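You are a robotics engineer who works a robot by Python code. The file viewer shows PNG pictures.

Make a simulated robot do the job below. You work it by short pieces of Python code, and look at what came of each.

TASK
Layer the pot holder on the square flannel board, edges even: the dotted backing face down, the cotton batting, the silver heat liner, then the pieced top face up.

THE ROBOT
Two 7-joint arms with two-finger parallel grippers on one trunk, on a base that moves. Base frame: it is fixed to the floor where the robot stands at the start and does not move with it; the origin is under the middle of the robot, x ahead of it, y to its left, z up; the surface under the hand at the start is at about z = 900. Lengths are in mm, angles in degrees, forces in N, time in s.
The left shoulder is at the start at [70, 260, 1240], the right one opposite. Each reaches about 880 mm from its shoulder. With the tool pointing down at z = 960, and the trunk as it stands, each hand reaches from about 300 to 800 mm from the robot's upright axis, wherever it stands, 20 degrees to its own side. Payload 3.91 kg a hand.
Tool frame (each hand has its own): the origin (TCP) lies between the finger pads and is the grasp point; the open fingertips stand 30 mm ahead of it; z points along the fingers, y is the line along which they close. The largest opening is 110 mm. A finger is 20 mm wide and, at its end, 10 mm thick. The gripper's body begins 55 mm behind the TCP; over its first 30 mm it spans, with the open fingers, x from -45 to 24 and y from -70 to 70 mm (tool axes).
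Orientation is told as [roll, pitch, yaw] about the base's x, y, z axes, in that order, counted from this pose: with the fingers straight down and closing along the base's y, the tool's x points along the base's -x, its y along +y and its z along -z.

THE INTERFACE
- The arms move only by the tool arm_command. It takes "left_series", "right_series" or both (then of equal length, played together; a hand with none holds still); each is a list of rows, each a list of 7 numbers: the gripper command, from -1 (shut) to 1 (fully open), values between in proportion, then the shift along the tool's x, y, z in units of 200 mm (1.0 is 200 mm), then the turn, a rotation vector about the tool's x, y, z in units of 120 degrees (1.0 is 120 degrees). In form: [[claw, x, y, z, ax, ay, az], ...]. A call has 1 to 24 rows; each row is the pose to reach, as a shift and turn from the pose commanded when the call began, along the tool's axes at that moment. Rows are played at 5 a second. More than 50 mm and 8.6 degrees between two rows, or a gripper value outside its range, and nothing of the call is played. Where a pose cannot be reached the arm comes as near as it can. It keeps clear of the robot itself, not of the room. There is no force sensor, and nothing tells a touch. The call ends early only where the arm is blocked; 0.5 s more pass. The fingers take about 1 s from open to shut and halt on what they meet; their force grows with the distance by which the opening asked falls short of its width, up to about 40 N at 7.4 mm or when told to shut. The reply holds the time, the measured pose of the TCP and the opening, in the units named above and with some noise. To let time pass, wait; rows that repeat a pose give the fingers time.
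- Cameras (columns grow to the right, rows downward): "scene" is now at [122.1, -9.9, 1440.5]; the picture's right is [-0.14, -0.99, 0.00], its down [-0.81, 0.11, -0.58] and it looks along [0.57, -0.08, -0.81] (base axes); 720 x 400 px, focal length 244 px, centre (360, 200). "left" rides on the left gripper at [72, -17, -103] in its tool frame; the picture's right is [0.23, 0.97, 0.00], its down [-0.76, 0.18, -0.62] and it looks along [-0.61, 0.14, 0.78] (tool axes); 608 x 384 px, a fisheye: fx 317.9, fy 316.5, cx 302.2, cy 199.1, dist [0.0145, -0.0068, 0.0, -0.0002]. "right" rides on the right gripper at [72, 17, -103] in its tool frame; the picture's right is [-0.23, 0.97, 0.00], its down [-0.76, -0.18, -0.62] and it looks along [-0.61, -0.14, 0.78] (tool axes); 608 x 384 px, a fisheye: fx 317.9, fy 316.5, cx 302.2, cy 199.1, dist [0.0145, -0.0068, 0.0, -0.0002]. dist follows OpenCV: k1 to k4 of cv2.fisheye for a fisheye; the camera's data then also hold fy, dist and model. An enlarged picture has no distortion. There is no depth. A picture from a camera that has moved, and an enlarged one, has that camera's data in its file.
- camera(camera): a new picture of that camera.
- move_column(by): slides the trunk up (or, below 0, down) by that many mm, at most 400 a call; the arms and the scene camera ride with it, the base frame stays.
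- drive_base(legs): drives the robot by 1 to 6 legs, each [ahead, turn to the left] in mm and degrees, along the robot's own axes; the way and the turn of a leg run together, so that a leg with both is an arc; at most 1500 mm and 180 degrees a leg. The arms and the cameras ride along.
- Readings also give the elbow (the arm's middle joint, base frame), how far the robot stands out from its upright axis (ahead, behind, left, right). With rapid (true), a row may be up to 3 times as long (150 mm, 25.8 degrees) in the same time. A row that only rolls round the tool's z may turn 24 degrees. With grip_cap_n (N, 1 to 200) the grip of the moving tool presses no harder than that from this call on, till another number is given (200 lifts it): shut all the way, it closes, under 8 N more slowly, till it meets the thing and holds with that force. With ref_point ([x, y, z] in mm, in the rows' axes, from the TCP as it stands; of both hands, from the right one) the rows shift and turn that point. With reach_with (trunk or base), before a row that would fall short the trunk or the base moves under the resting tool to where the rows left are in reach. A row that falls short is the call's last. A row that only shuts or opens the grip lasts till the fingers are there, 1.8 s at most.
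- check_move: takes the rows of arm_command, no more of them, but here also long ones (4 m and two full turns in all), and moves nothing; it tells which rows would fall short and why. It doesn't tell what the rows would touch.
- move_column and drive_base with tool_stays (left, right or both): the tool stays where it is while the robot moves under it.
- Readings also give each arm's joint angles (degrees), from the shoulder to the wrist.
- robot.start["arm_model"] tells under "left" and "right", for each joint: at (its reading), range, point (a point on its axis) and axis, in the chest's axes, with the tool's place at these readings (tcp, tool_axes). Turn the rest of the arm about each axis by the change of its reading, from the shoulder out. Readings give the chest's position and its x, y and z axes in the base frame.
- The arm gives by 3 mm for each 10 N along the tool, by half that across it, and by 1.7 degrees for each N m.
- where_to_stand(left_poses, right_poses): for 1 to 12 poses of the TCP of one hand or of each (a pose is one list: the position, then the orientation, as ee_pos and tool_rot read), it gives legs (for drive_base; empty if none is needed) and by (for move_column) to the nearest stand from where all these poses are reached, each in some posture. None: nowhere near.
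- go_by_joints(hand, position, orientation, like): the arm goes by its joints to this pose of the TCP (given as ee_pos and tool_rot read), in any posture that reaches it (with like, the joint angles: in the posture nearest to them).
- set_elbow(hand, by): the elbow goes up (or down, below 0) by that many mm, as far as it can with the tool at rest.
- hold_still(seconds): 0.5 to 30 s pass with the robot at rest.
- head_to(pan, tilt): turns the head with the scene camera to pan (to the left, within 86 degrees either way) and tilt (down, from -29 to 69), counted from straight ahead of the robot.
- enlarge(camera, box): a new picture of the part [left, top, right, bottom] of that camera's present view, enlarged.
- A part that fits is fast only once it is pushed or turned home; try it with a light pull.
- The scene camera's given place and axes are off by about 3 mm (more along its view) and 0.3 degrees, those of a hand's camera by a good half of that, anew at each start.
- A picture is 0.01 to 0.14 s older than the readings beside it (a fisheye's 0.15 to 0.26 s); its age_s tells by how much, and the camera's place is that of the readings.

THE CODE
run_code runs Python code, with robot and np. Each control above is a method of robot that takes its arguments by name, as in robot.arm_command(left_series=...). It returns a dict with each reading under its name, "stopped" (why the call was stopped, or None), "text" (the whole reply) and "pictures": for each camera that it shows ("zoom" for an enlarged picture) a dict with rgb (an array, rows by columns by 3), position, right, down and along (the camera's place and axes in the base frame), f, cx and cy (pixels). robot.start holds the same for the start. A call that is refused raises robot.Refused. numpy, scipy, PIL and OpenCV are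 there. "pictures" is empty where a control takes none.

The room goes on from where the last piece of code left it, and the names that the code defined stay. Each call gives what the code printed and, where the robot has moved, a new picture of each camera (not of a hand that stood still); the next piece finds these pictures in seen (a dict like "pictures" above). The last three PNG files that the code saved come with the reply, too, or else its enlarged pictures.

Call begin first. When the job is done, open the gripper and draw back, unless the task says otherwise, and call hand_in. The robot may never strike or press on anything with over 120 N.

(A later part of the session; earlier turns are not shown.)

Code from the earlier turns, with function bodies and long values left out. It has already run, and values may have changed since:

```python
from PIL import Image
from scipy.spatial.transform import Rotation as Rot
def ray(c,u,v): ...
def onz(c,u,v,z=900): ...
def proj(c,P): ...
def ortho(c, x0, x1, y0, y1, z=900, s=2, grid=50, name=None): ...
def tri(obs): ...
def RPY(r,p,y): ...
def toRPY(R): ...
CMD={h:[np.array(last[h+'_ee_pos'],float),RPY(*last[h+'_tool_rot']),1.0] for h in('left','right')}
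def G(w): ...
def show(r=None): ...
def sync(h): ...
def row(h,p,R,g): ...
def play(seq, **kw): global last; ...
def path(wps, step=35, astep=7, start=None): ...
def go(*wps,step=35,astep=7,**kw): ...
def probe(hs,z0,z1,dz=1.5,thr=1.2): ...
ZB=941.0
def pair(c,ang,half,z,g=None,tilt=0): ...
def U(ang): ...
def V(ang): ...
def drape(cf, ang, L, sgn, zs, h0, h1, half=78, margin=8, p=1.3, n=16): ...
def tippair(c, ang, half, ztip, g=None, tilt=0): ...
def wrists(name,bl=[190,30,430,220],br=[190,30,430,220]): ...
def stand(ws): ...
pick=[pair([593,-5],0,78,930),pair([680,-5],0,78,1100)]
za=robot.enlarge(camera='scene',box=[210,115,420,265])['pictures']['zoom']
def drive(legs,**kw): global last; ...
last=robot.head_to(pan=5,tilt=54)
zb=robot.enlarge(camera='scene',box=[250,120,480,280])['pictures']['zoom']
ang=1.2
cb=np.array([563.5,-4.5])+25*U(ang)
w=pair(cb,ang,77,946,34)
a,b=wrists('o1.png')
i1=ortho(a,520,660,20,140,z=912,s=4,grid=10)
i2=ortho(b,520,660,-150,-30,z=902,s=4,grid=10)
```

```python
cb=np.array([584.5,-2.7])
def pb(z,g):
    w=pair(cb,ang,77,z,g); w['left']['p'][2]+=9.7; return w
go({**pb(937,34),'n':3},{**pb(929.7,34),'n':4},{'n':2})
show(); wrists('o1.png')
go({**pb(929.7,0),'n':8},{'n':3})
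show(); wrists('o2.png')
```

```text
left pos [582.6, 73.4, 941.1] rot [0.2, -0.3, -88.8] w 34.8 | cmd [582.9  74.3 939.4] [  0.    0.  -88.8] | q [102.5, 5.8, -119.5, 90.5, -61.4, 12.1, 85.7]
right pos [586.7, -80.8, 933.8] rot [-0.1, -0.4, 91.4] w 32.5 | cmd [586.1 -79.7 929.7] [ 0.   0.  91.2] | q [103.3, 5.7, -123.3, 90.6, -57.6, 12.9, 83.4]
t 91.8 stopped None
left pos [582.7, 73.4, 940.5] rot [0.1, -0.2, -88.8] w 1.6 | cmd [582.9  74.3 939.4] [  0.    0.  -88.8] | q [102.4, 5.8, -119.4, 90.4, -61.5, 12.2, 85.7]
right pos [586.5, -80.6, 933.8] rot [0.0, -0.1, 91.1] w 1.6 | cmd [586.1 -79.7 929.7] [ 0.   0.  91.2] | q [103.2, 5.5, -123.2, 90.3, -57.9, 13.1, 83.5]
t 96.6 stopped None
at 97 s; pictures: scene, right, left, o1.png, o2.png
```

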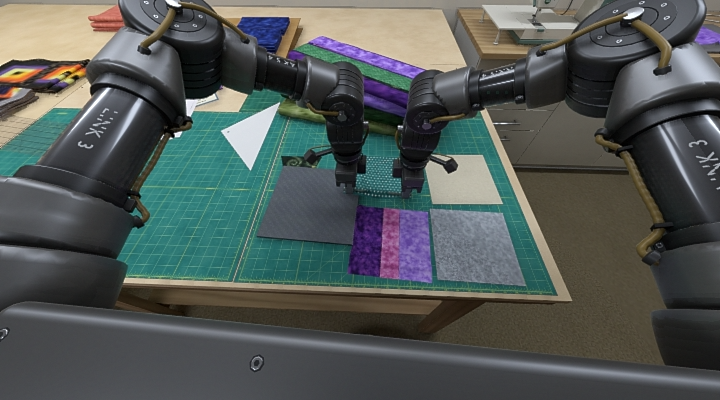

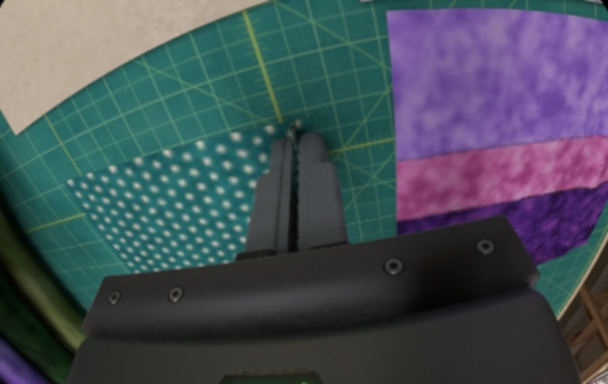

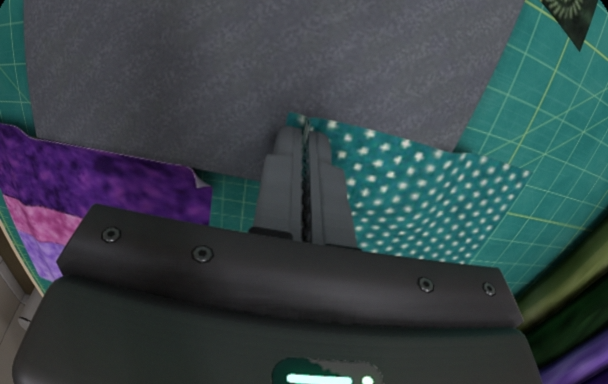

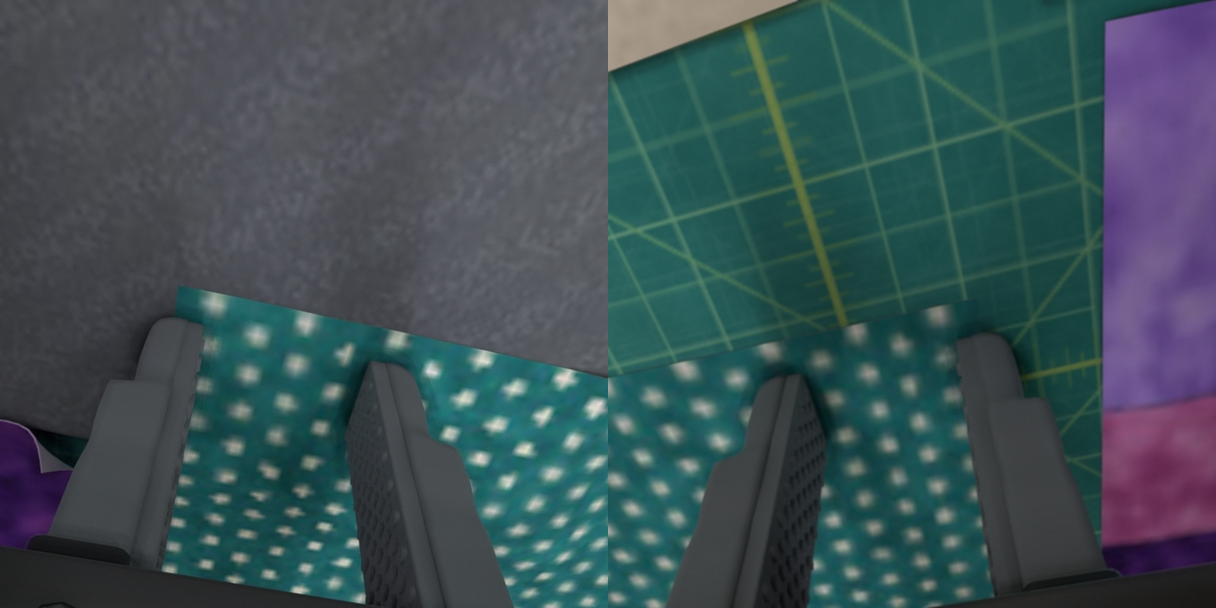

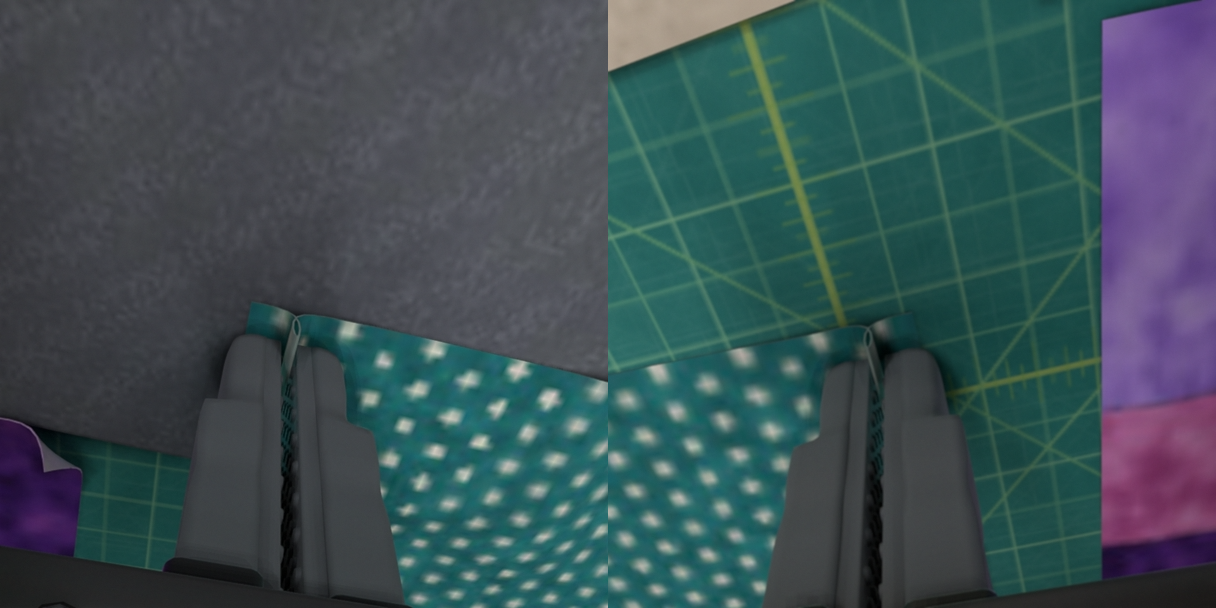

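```python
u=U(ang)
go({**pb(940,0),'n':2},{**pair(cb+8*u,ang,77.3,965),'n':3},{**pair(cb+30*u,ang,77.3,1010),'n':4},{**pair(cb+55*u,ang,77.3,1060),'n':4},{**pair(cb+60*u,ang,77.3,1115),'n':5},{'n':3})
show()
r=robot.enlarge(camera='scene',box=[300,90,460,210])
```

```text
left pos [645.0, 76.9, 1115.3] rot [-0.2, -0.3, -88.9] w 1.6 | cmd [ 642.9   75.8 1115. ] [  0.    0.  -88.8] | q [119.5, 1.3, -120.9, 72.7, -70.0, 37.1, 71.1]
right pos [647.5, -79.3, 1114.3] rot [0.3, -0.1, 91.2] w 1.6 | cmd [ 646.1  -78.7 1115. ] [ 0.   0.  91.2] | q [120.7, 0.6, -124.4, 72.8, -66.5, 39.3, 69.7]
t 101.0 stopped None
at 101 s; pictures: scene, right, left, 132_zoom.png
```

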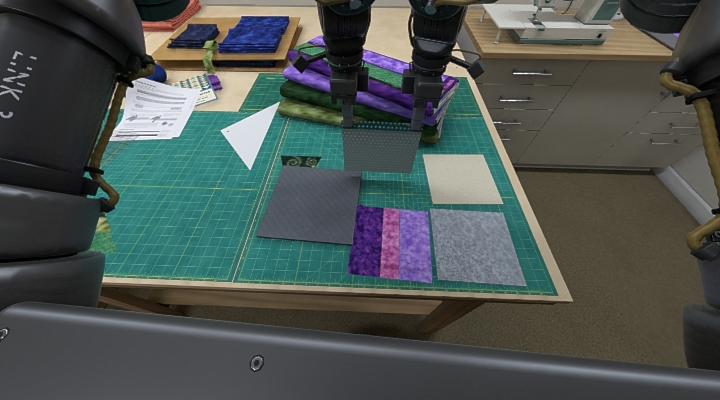

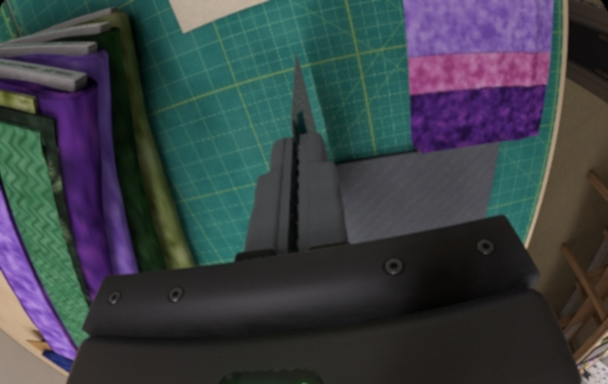

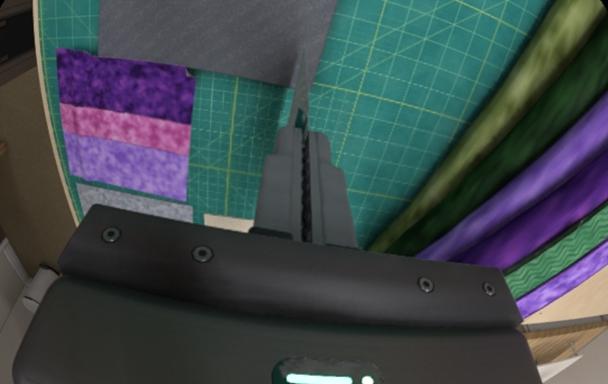

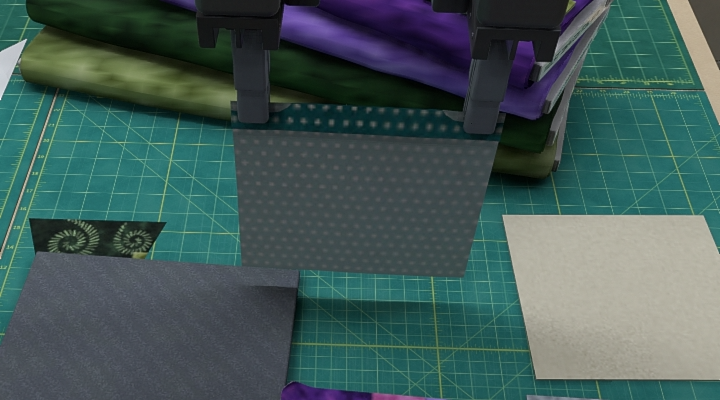

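```python
def chest(r): 
    a=np.array(r['chest axes'][0]); return np.array(r['chest position'],float),np.arctan2(a[1],a[0])
def drive(legs):
    global last
    p0,a0=chest(last)
    last=robot.drive_base(legs=legs)
    p1,a1=chest(last); Rz=Rot.from_rotvec([0,0,a1-a0]).as_matrix()
    print(last['stopped'],last['robot x, y, heading'],last['chest position'],np.degrees(a1))
    for h in CMD:
        p=CMD[h][0]; q=Rz@(p-p0)+p1; q[2]=p[2]
        CMD[h][0]=q; CMD[h][1]=Rz@CMD[h][1]
go({**pair([520,0],0,77.3,1125),'n':8})
drive([[0,15]])
show()
def check(*wps):
    s=path(wps,step=1e4,astep=1e4)
    return robot.check_move(**{h+'_series':[row(h,*q) for q in v] for h,v in s.items()})['text']
A=-0.6; CB=np.array([544,164.])
for t in (0,20,30,40):
    print(t,check(pair([445,164],A,77.3,1100),pair([560,164],A,77.3,1000),tippair([596,164],A,77.3,918,tilt=t),tippair([620,164],A,77.3,940,tilt=t)))
```

```text
None [47.2, 2.2, 15.2] [51.5, -0.7, 1238.3] 14.89229484056658
left pos [486.8, 194.9, 1124.4] rot [0.1, 0.1, -75.0] w 1.6 | cmd [ 485.   196.1 1125. ] [  0.    0.  -75.1] | q [122.7, 11.2, -106.9, 106.7, -70.9, 27.7, 95.5]
right pos [526.0, 43.8, 1123.0] rot [0.0, -0.3, 105.1] w 1.6 | cmd [ 524.7   46.7 1125. ] [  0.    0.  104.9] | q [124.4, 11.1, -109.6, 107.2, -67.8, 28.5, 95.7]
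t 105.1 stopped None
0 every row is in reach
20 left hand would fall short: row 3, 4 (row 3: joint 3 at its end (1 is at the shoulder); short by 5.0 mm and 1.0 degrees; another posture of the arm reaches the last pose; with reach_with the robot looks for a place from which the rows are in reach)
30 left hand would fall short: row 3, 4 (row 3: joint 3 at its end (1 is at the shoulder); short by 24.0 mm and 10.0 degrees; another posture of the arm reaches the last pose; with reach_with the robot looks for a place from which the rows are in reach)
right hand would fall short: row 4 (row 4: the arm would meet the other arm; short by 18.0 mm and 0.0 degrees; the last pose is in reach with the trunk moved by 50.0 mm; with reach_with the robot looks for a place from which the rows are in reach)
40 left hand would fall short: row 3, 4 (row 3: joint 3 at its end (1 is at the shoulder); short by 38.0 mm and 19.0 degrees; no clear posture reaches the last pose from here; it does with the base 200.0 mm ahead and 0.0 to the left; it does with the tool turned by [0.0, -30.0, 0.0] degrees about the base axes; with reach_with the robot looks for a place from which the rows are in reach)
right hand would fall short: row 3, 4 (row 3: joint 3 at its end (1 is at the shoulder); short by 11.0 mm and 5.0 degrees; the last pose is in reach with the trunk moved by 50.0 mm; with reach_with the robot looks for a place from which the rows are in reach)
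at 105 s; pictures: scene, right, left
```

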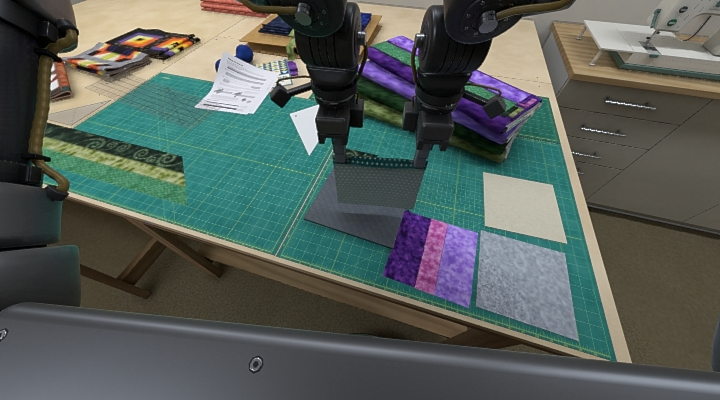

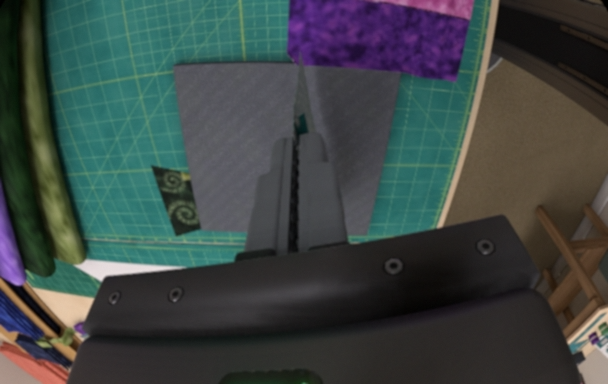

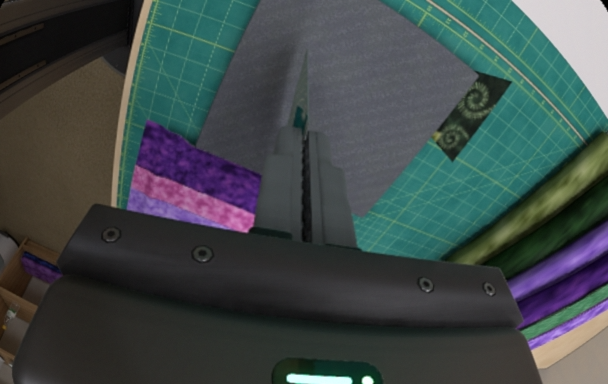

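```python
L=147; cf=CB+(L-94)*U(A)
go({**pair(cf-(L+6)*U(A),A,77.3,1115),'n':8},{'n':4},{**pair(cf-(L+6)*U(A),A,77.3,ZB+L+2),'n':4},{'n':2})
show()
go(*drape(cf,A,L,-1,ZB,L,32,half=77.3,margin=6,n=18),{'n':2})
show()
last=robot.head_to(pan=0,tilt=54)
z=robot.enlarge(camera='scene',box=[280,130,460,260])['pictures']['zoom']
ortho(z,400,700,10,310,z=911.5,s=2.5,name='o1.png')
Image.fromarray(z['rgb']).save('o2.png')
wrists('o3.png')
```

```text
left pos [445.9, 240.8, 1089.9] rot [0.3, 0.3, -90.4] w 1.6 | cmd [ 444.8  242.3 1090. ] [  0.    0.  -90.6] | q [120.6, 19.4, -108.2, 119.2, -69.6, 21.2, 83.7]
right pos [443.3, 84.2, 1087.9] rot [-0.1, -0.2, 89.6] w 1.6 | cmd [ 443.2   87.8 1090. ] [ 0.   0.  89.4] | q [120.3, 3.4, -102.9, 115.9, -66.4, 22.2, 129.0]
t 109.6 stopped None
left pos [579.5, 239.5, 971.8] rot [0.3, 0.3, -90.4] w 1.6 | cmd [577.2 241.  973. ] [  0.    0.  -90.6] | q [105.4, 6.7, -120.4, 83.4, -63.4, 18.0, 61.7]
right pos [576.3, 84.6, 971.4] rot [-0.1, -0.2, 89.6] w 1.6 | cmd [575.5  86.4 973. ] [ 0.   0.  89.4] | q [106.4, 3.3, -118.9, 90.8, -61.7, 15.9, 102.6]
t 113.9 stopped None
at 115 s; pictures: scene, right, left, o1.png, o2.png, o3.png
```

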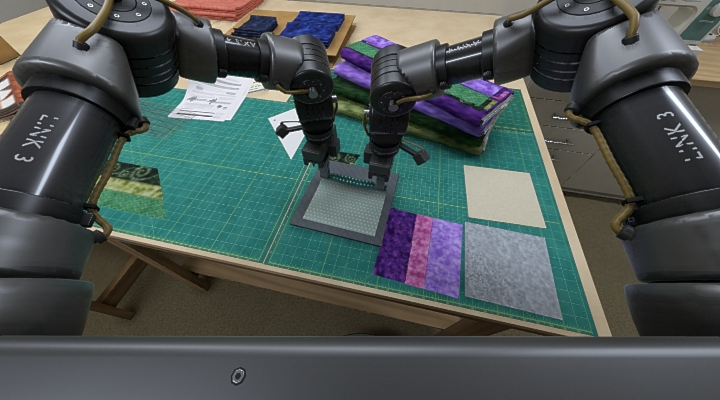

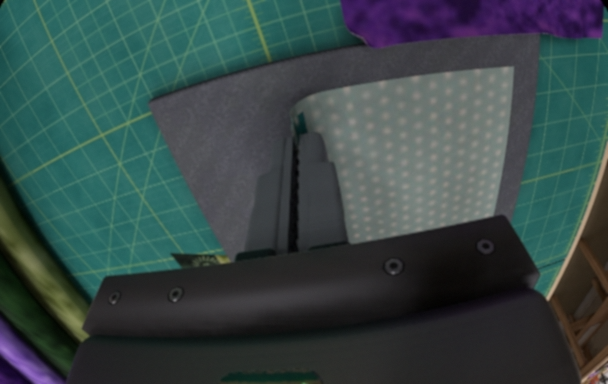

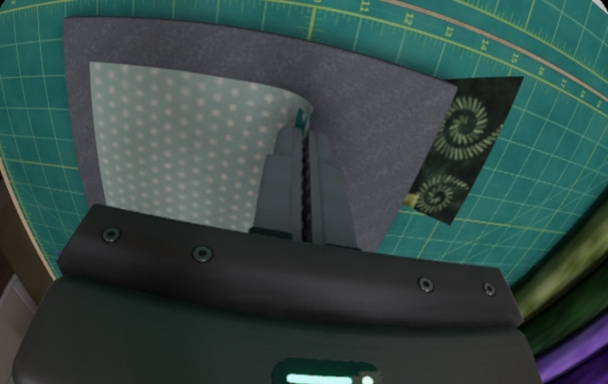

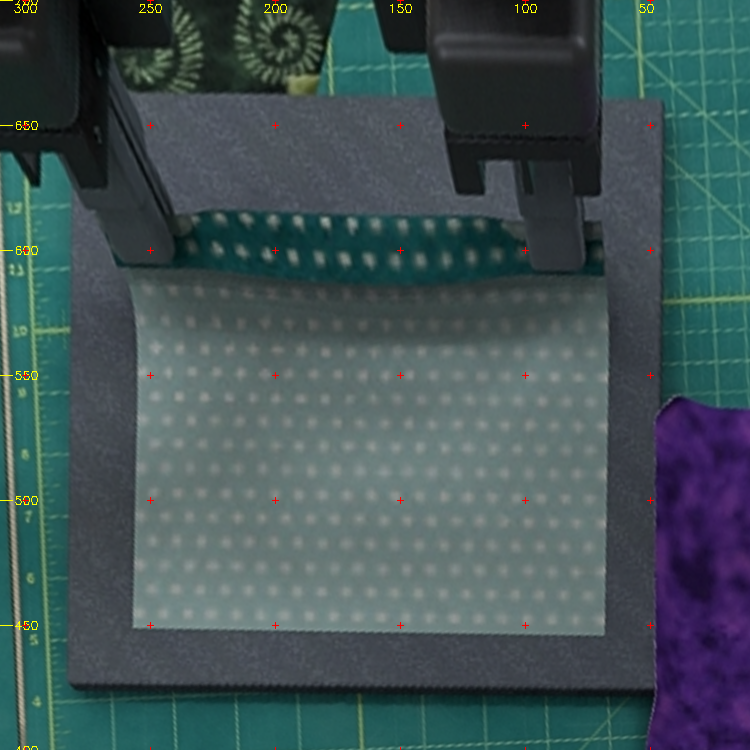

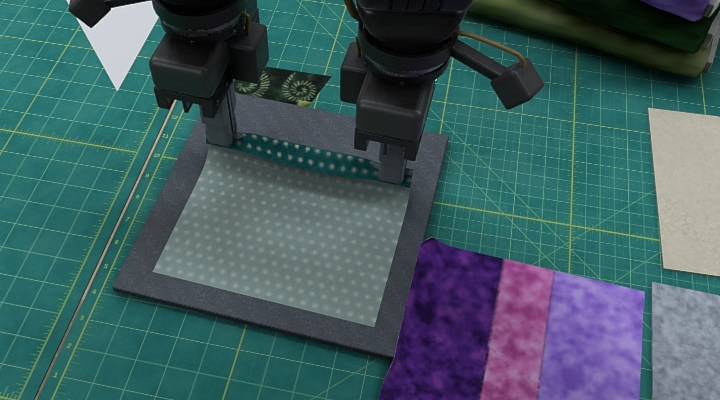

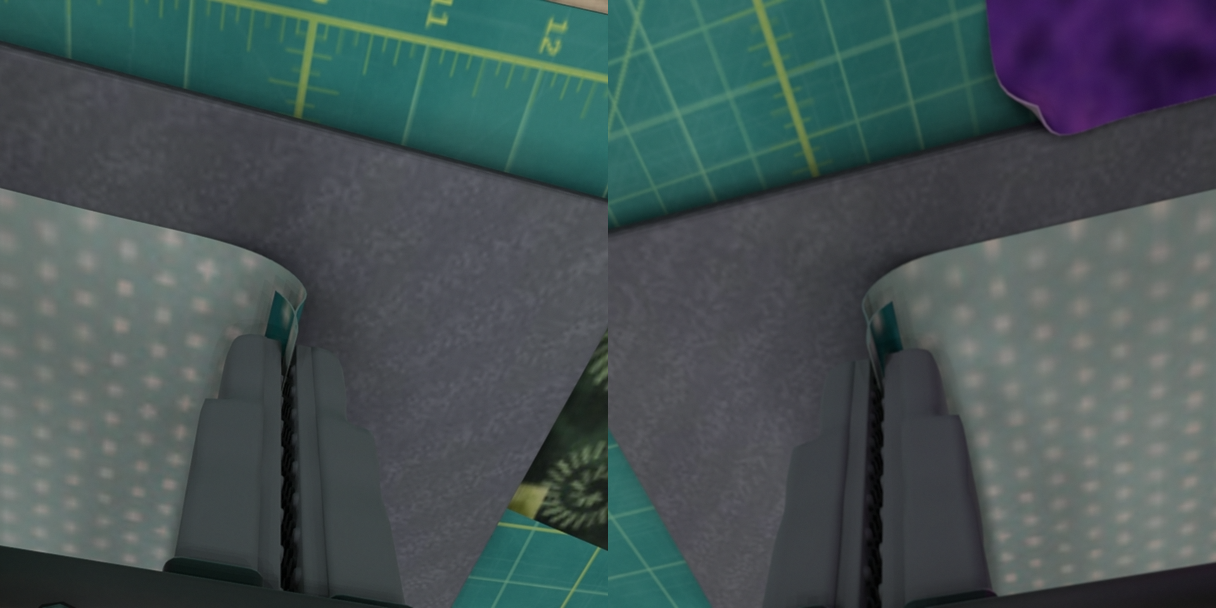

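```python
ZTB=ZB-30
u=U(A)
go({**tippair(cf-11*u,A,77.3,ZTB+22,tilt=6),'n':3},{**tippair(cf-5*u,A,77.3,ZTB+13,tilt=12),'n':3},{'n':1})
show()
wrists('o1.png')
go({**tippair(cf+12*u,A,77.3,ZTB+15,g=44,tilt=4),'n':8},{'n':3})
show()
wrists('o2.png')
z=robot.enlarge(camera='scene',box=[280,130,460,260])['pictures']['zoom']
Image.fromarray(z['rgb']).save('o3.png')
```

```text
left pos [600.2, 239.5, 953.3] rot [-11.6, 0.0, -90.4] w 1.5 | cmd [599.  240.7 953.3] [-12.    0.  -90.6] | q [101.1, -4.6, -129.7, 58.3, -68.3, 38.7, 47.1]
right pos [597.5, 85.2, 951.8] rot [11.9, -0.4, 89.8] w 1.6 | cmd [597.4  86.1 953.3] [12.   0.  89.4] | q [102.1, 1.5, -122.2, 74.4, -61.7, 31.9, 89.6]
t 116.8 stopped None
left pos [612.3, 240.2, 956.1] rot [-4.1, -0.1, -90.5] w 43.7 | cmd [611.9 240.6 955.9] [ -4.    0.  -90.6] | q [101.9, -0.4, -125.1, 65.2, -64.7, 28.4, 51.6]
right pos [612.4, 84.1, 953.4] rot [4.0, -0.3, 89.7] w 43.8 | cmd [610.3  86.  955.9] [ 4.   0.  89.4] | q [103.3, 1.9, -121.9, 78.2, -61.2, 23.1, 92.7]
t 119.0 stopped None
at 119 s; pictures: scene, right, left, o1.png, o2.png, o3.png
```

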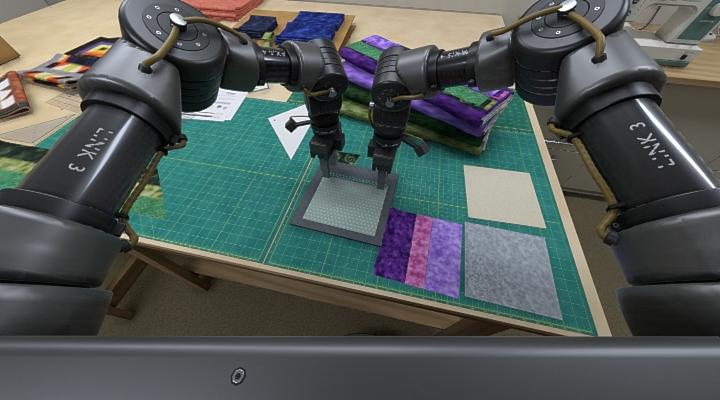

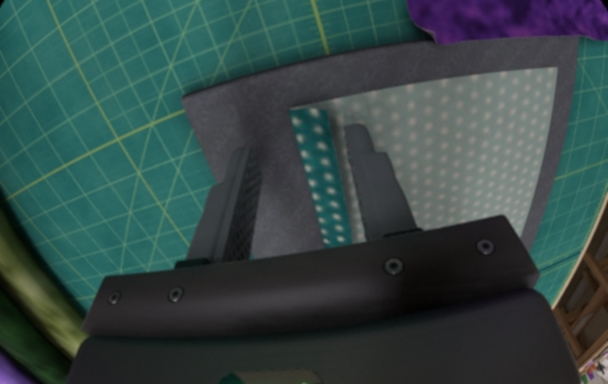

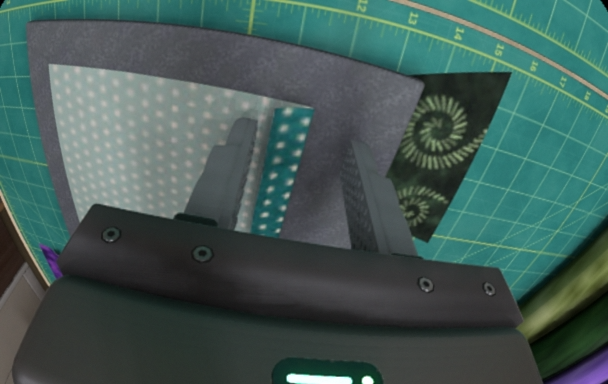

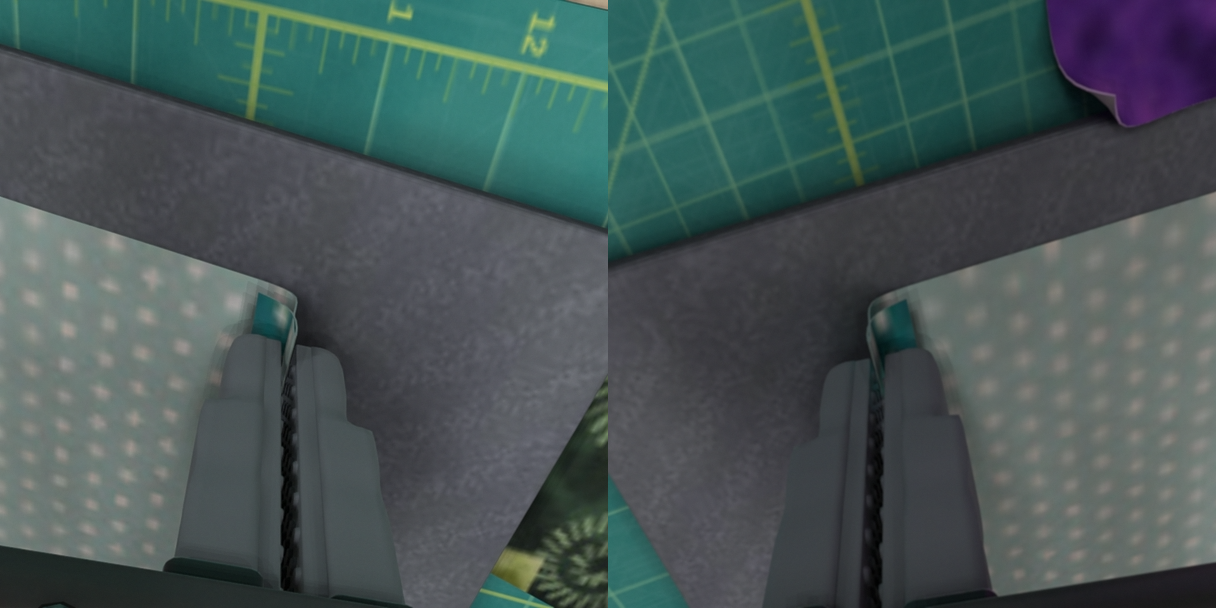

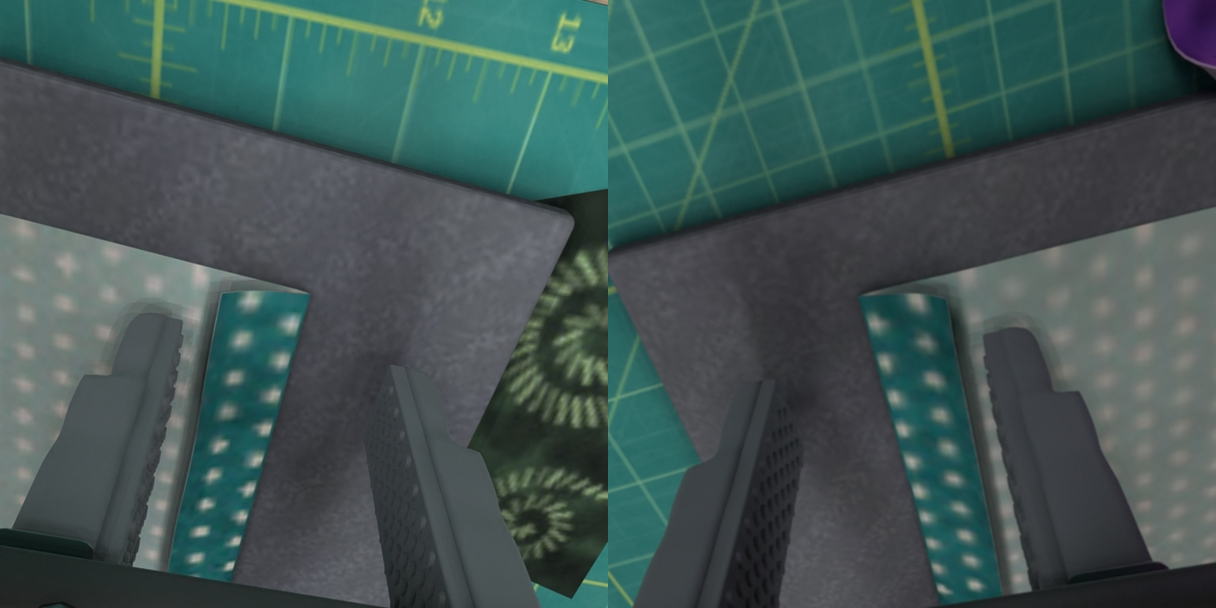

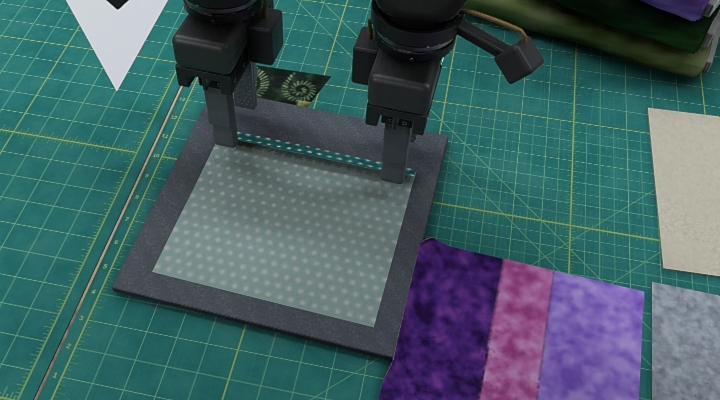

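```python
a,b=wrists('o1.png',bl=[250,80,330,160],br=[275,80,355,160])
def ony(c,u,v,y):
    d=ray(c,u,v); p=np.array(c['position']); return p+d*(y-p[1])/d[1]
print(a['rgb'].shape)
```

```text
(608, 608, 3)
at 119 s; pictures: o1.png
```

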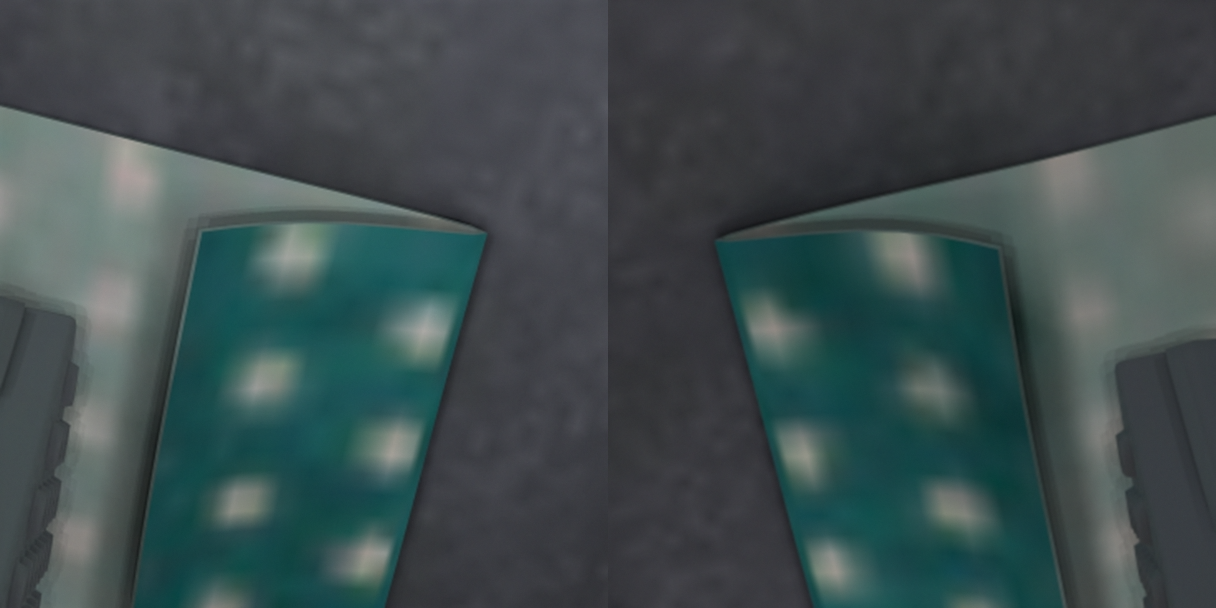

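```python
p=onz(a,486,232,912); q=onz(a,10,108,912); print(p,q, ony(a,201,231,p[1]))
p=onz(b,716-608,240,912); q=onz(b,1206-608,118,912); print(p,q, ony(b,1000-608,250,p[1]))
print(onz(z,415,172,912), ony(z,414,175,66))
print('finger L',onz(a,75,318,926),'R',onz(b,1118-608,360,923.4))
```

```text
[613.  255.8 912. ] [580.2 256.2 912. ] [594.9 255.8 923.3]
[612.5  69.1 912. ] [578.9  69.4 912. ] [594.6  69.1 925.3]
[608.2  66.3 912. ] [598.3  66.  919.6]
finger L [588.2 249.2 926. ] R [588.4  79.2 923.4]
at 119 s; pictures: none, as the robot has not moved
```

```python
def fp(xf,h,half,w=44,zs=ZB+0.8,yc=164.5):
    return pair([xf+w/2,yc],A,half,zs+h,w)
for hf in (55,60,65,70): print(hf,check(fp(586,12,hf),fp(625,2,hf)))
```

```text
55 every row is in reach
60 every row is in reach
65 every row is in reach
70 every row is in reach
at 119 s; pictures: scene
```

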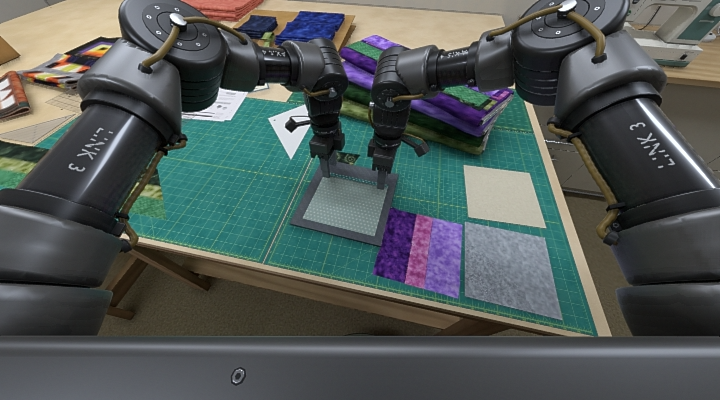

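```python
CMD['right'][0]+=np.array([1.2,-1.9,-1.8]); CMD['left'][0]+=np.array([1.2,-1.2,-0.3])
H=60
go({**fp(584,15,H),'n':3},{**fp(586,3.5,H),'n':3},{'n':1})
show(); wrists('o1.png')
go({**fp(595,3.5,H),'n':3},{**fp(598,6,H),'n':2},{**fp(603,9,H),'n':2},{**fp(610,10,H),'n':3},{'n':1})
show(); wrists('o2.png')
z=robot.enlarge(camera='scene',box=[280,130,460,260])['pictures']['zoom']
Image.fromarray(z['rgb']).save('o3.png')
```

```text
left pos [609.3, 224.1, 944.4] rot [0.3, 0.1, -90.5] w 43.7 | cmd [608.6 224.5 945.3] [  0.    0.  -90.6] | q [101.2, 1.2, -122.1, 71.8, -62.6, 20.0, 56.9]
right pos [606.5, 103.9, 945.7] rot [0.0, -0.3, 89.7] w 43.8 | cmd [607.4 104.5 945.3] [ 0.   0.  89.4] | q [102.4, -0.8, -121.3, 78.4, -61.1, 18.2, 95.6]
t 120.9 stopped None
left pos [632.6, 225.3, 951.8] rot [0.3, 0.1, -90.5] w 43.7 | cmd [632.6 224.5 951.8] [  0.    0.  -90.6] | q [101.0, -2.2, -124.1, 62.9, -63.1, 24.9, 52.4]
right pos [631.3, 104.3, 952.0] rot [0.0, -0.3, 89.7] w 43.8 | cmd [631.4 104.5 951.8] [ 0.   0.  89.4] | q [103.3, -2.1, -124.3, 72.7, -59.8, 22.6, 92.1]
t 123.3 stopped None
at 123 s; pictures: scene, right, left, o1.png, o2.png, o3.png
```

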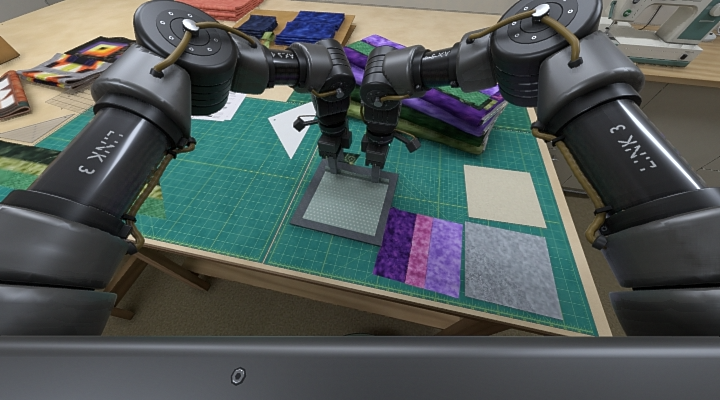

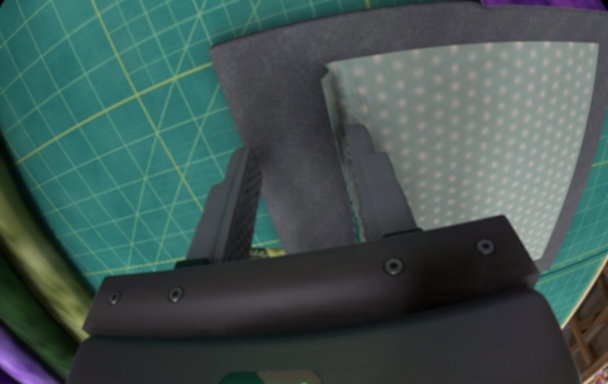

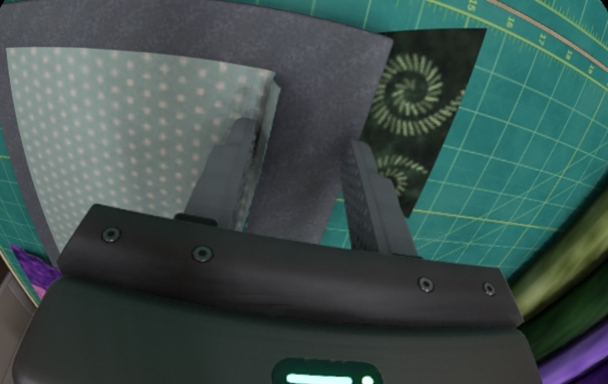

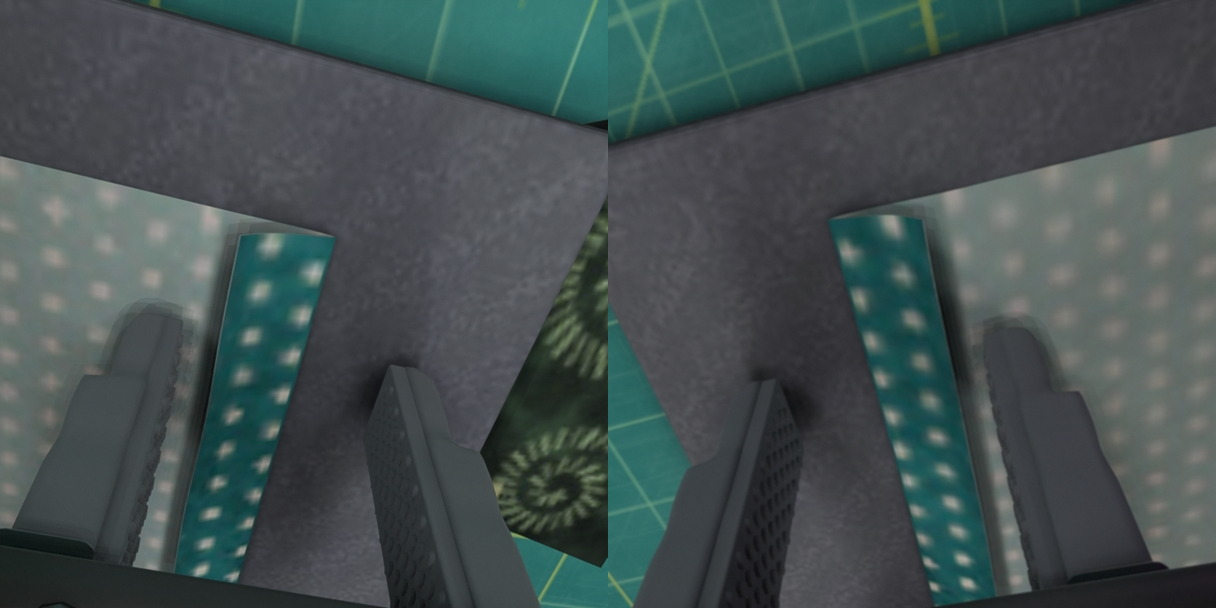

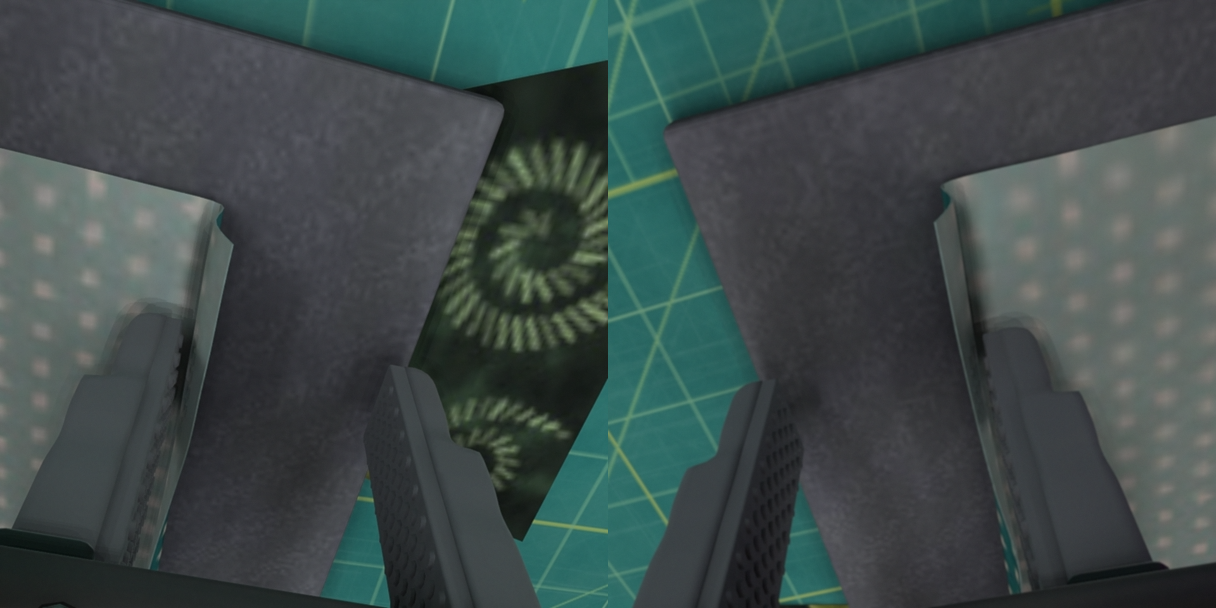

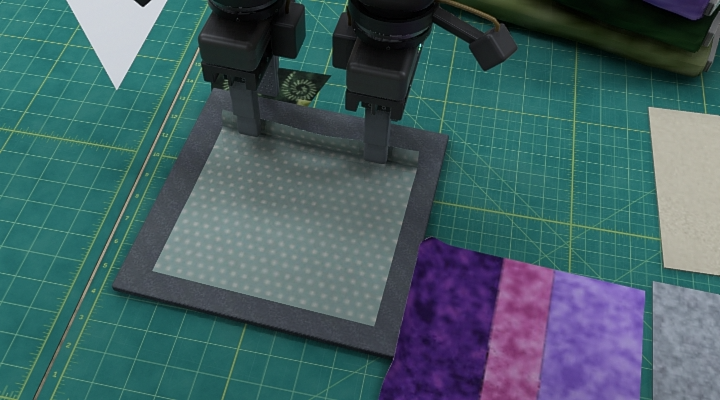

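```python
go({**fp(616,10,H),'n':2},{**fp(621,7,H),'n':2},{**fp(624,3,H),'n':2},{**fp(624,-2,H),'n':2},{'n':2})
show(); wrists('o1.png')
go({**fp(624,25,H),'n':4},{'n':2})
wrists('o2.png')
z=robot.enlarge(camera='scene',box=[280,130,460,260])['pictures']['zoom']
Image.fromarray(z['rgb']).save('o3.png')
```

```text
left pos [646.0, 224.0, 941.0] rot [0.3, 0.1, -90.5] w 43.7 | cmd [646.6 224.5 939.8] [  0.    0.  -90.6] | q [99.1, -4.9, -126.5, 56.0, -62.5, 27.6, 49.5]
right pos [644.3, 104.0, 940.8] rot [0.0, -0.3, 89.7] w 43.6 | cmd [645.4 104.5 939.8] [ 0.   0.  89.4] | q [101.6, -3.1, -125.9, 68.0, -59.2, 24.0, 89.2]
t 125.4 stopped None
at 128 s; pictures: scene, right, left, o1.png, o2.png, o3.png
```

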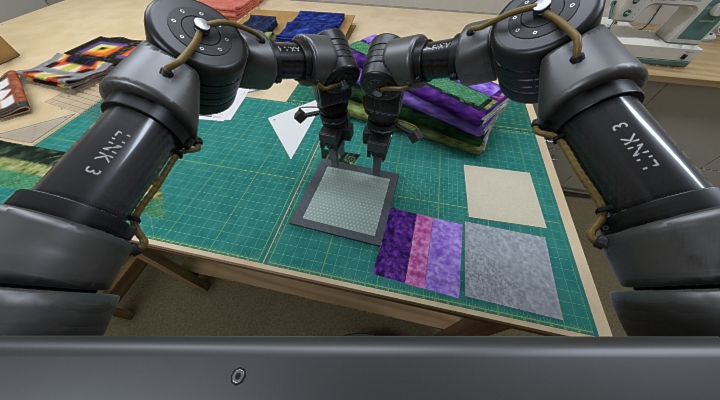

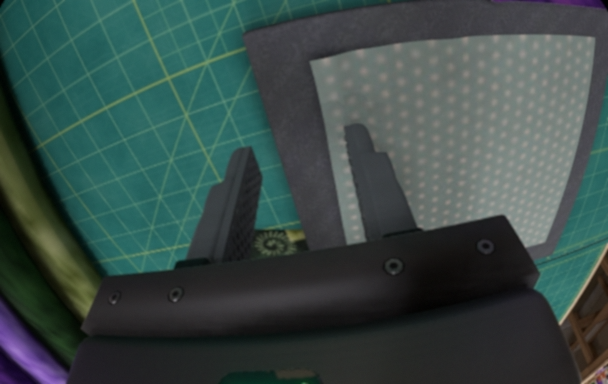

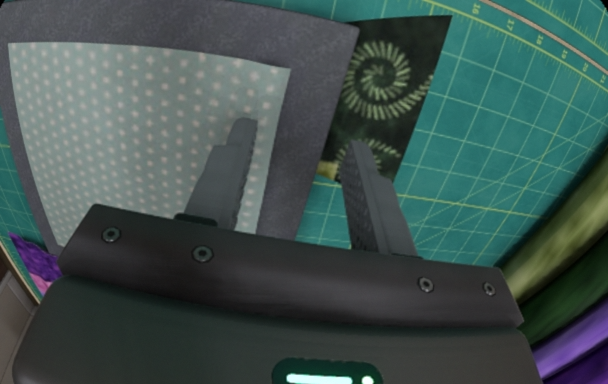

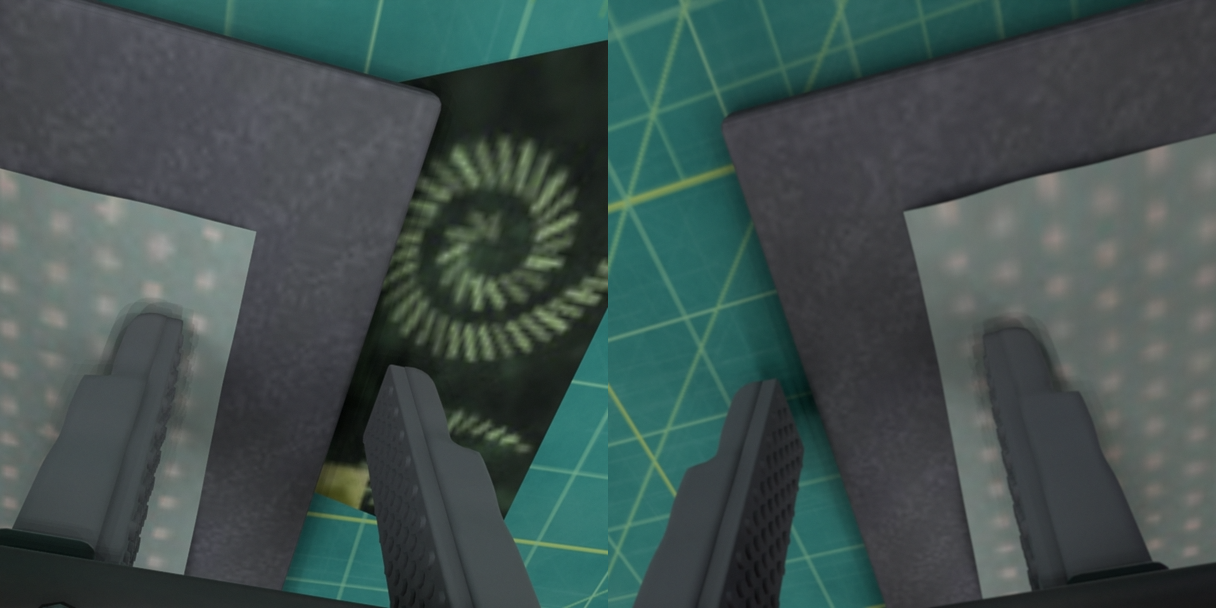

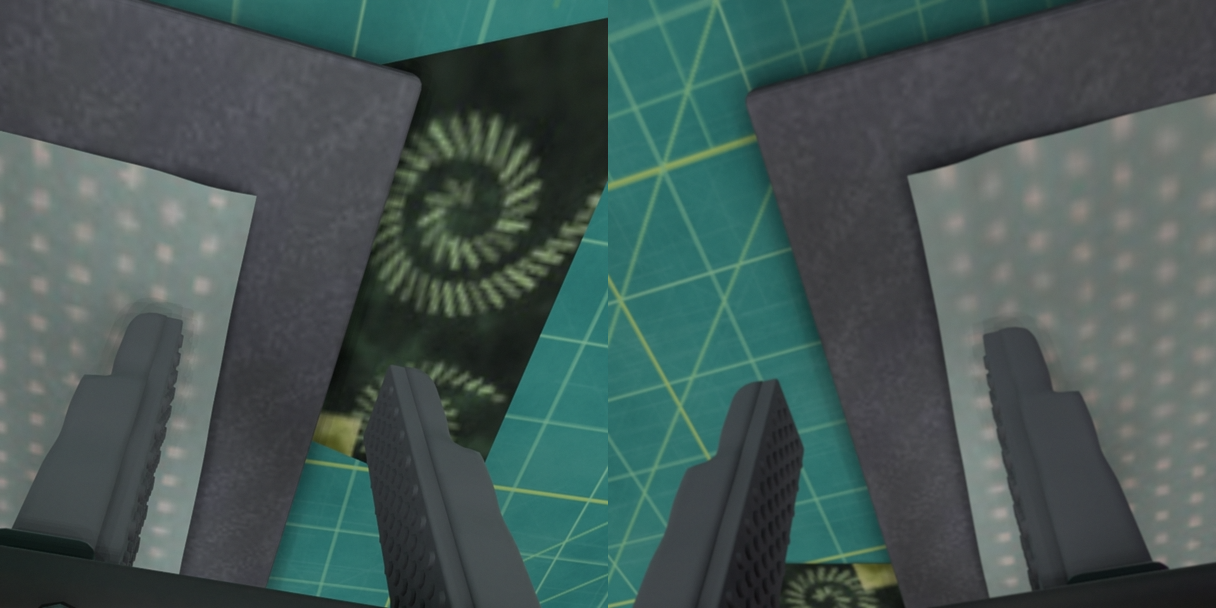

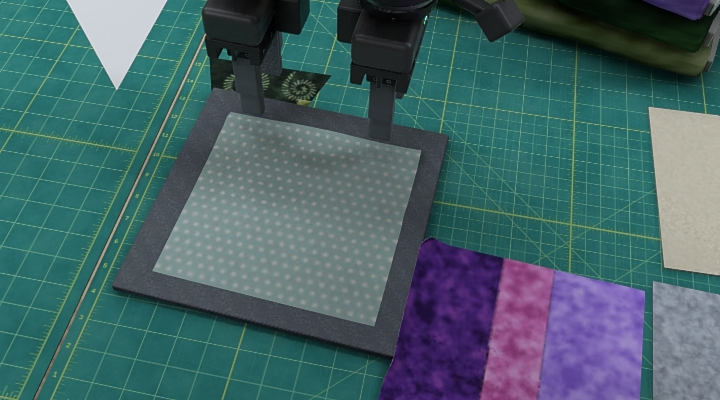

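```python
def pat(h,pts,zs,press=2.0,up=14):
    yaw=(-90 if h=='left' else 90)+A
    go({h:dict(p=[*pts[0],zs+up+6],r=[0,0,yaw],g=G(2))},{'n':2})
    for p in pts:
        go({h:dict(p=[*p,zs+up]),'n':2},{h:dict(p=[*p,zs+3]),'n':2},{h:dict(p=[*p,zs-press]),'n':2},{'n':2})
        print(h,p,last[h+'_ee_pos'])
        go({h:dict(p=[*p,zs+up]),'n':2})
go({'left':dict(p=[580,330,1020]),'right':dict(d=[0,0,10])})
pat('right',[(619,80),(619.5,135),(620,163),(620,192)],ZB+0.5)
go({'right':dict(p=[560,-40,1040])})
pat('left',[(621,246)],ZB+0.5)
go({'left':dict(p=[520,380,1040])})
z=robot.enlarge(camera='scene',box=[280,140,420,255])['pictures']['zoom']
ortho(z,400,700,10,310,z=911.8,s=3,name='o1.png')
zback=z
```

```text
right (619, 80) [619.0, 80.8, 941.3]
right (619.5, 135) [619.1, 136.2, 941.2]
right (620, 163) [619.5, 163.8, 940.4]
right (620, 192) [618.7, 192.8, 941.7]
left (621, 246) [620.4, 247.0, 941.2]
at 150 s; pictures: scene, right, left, o1.png
```

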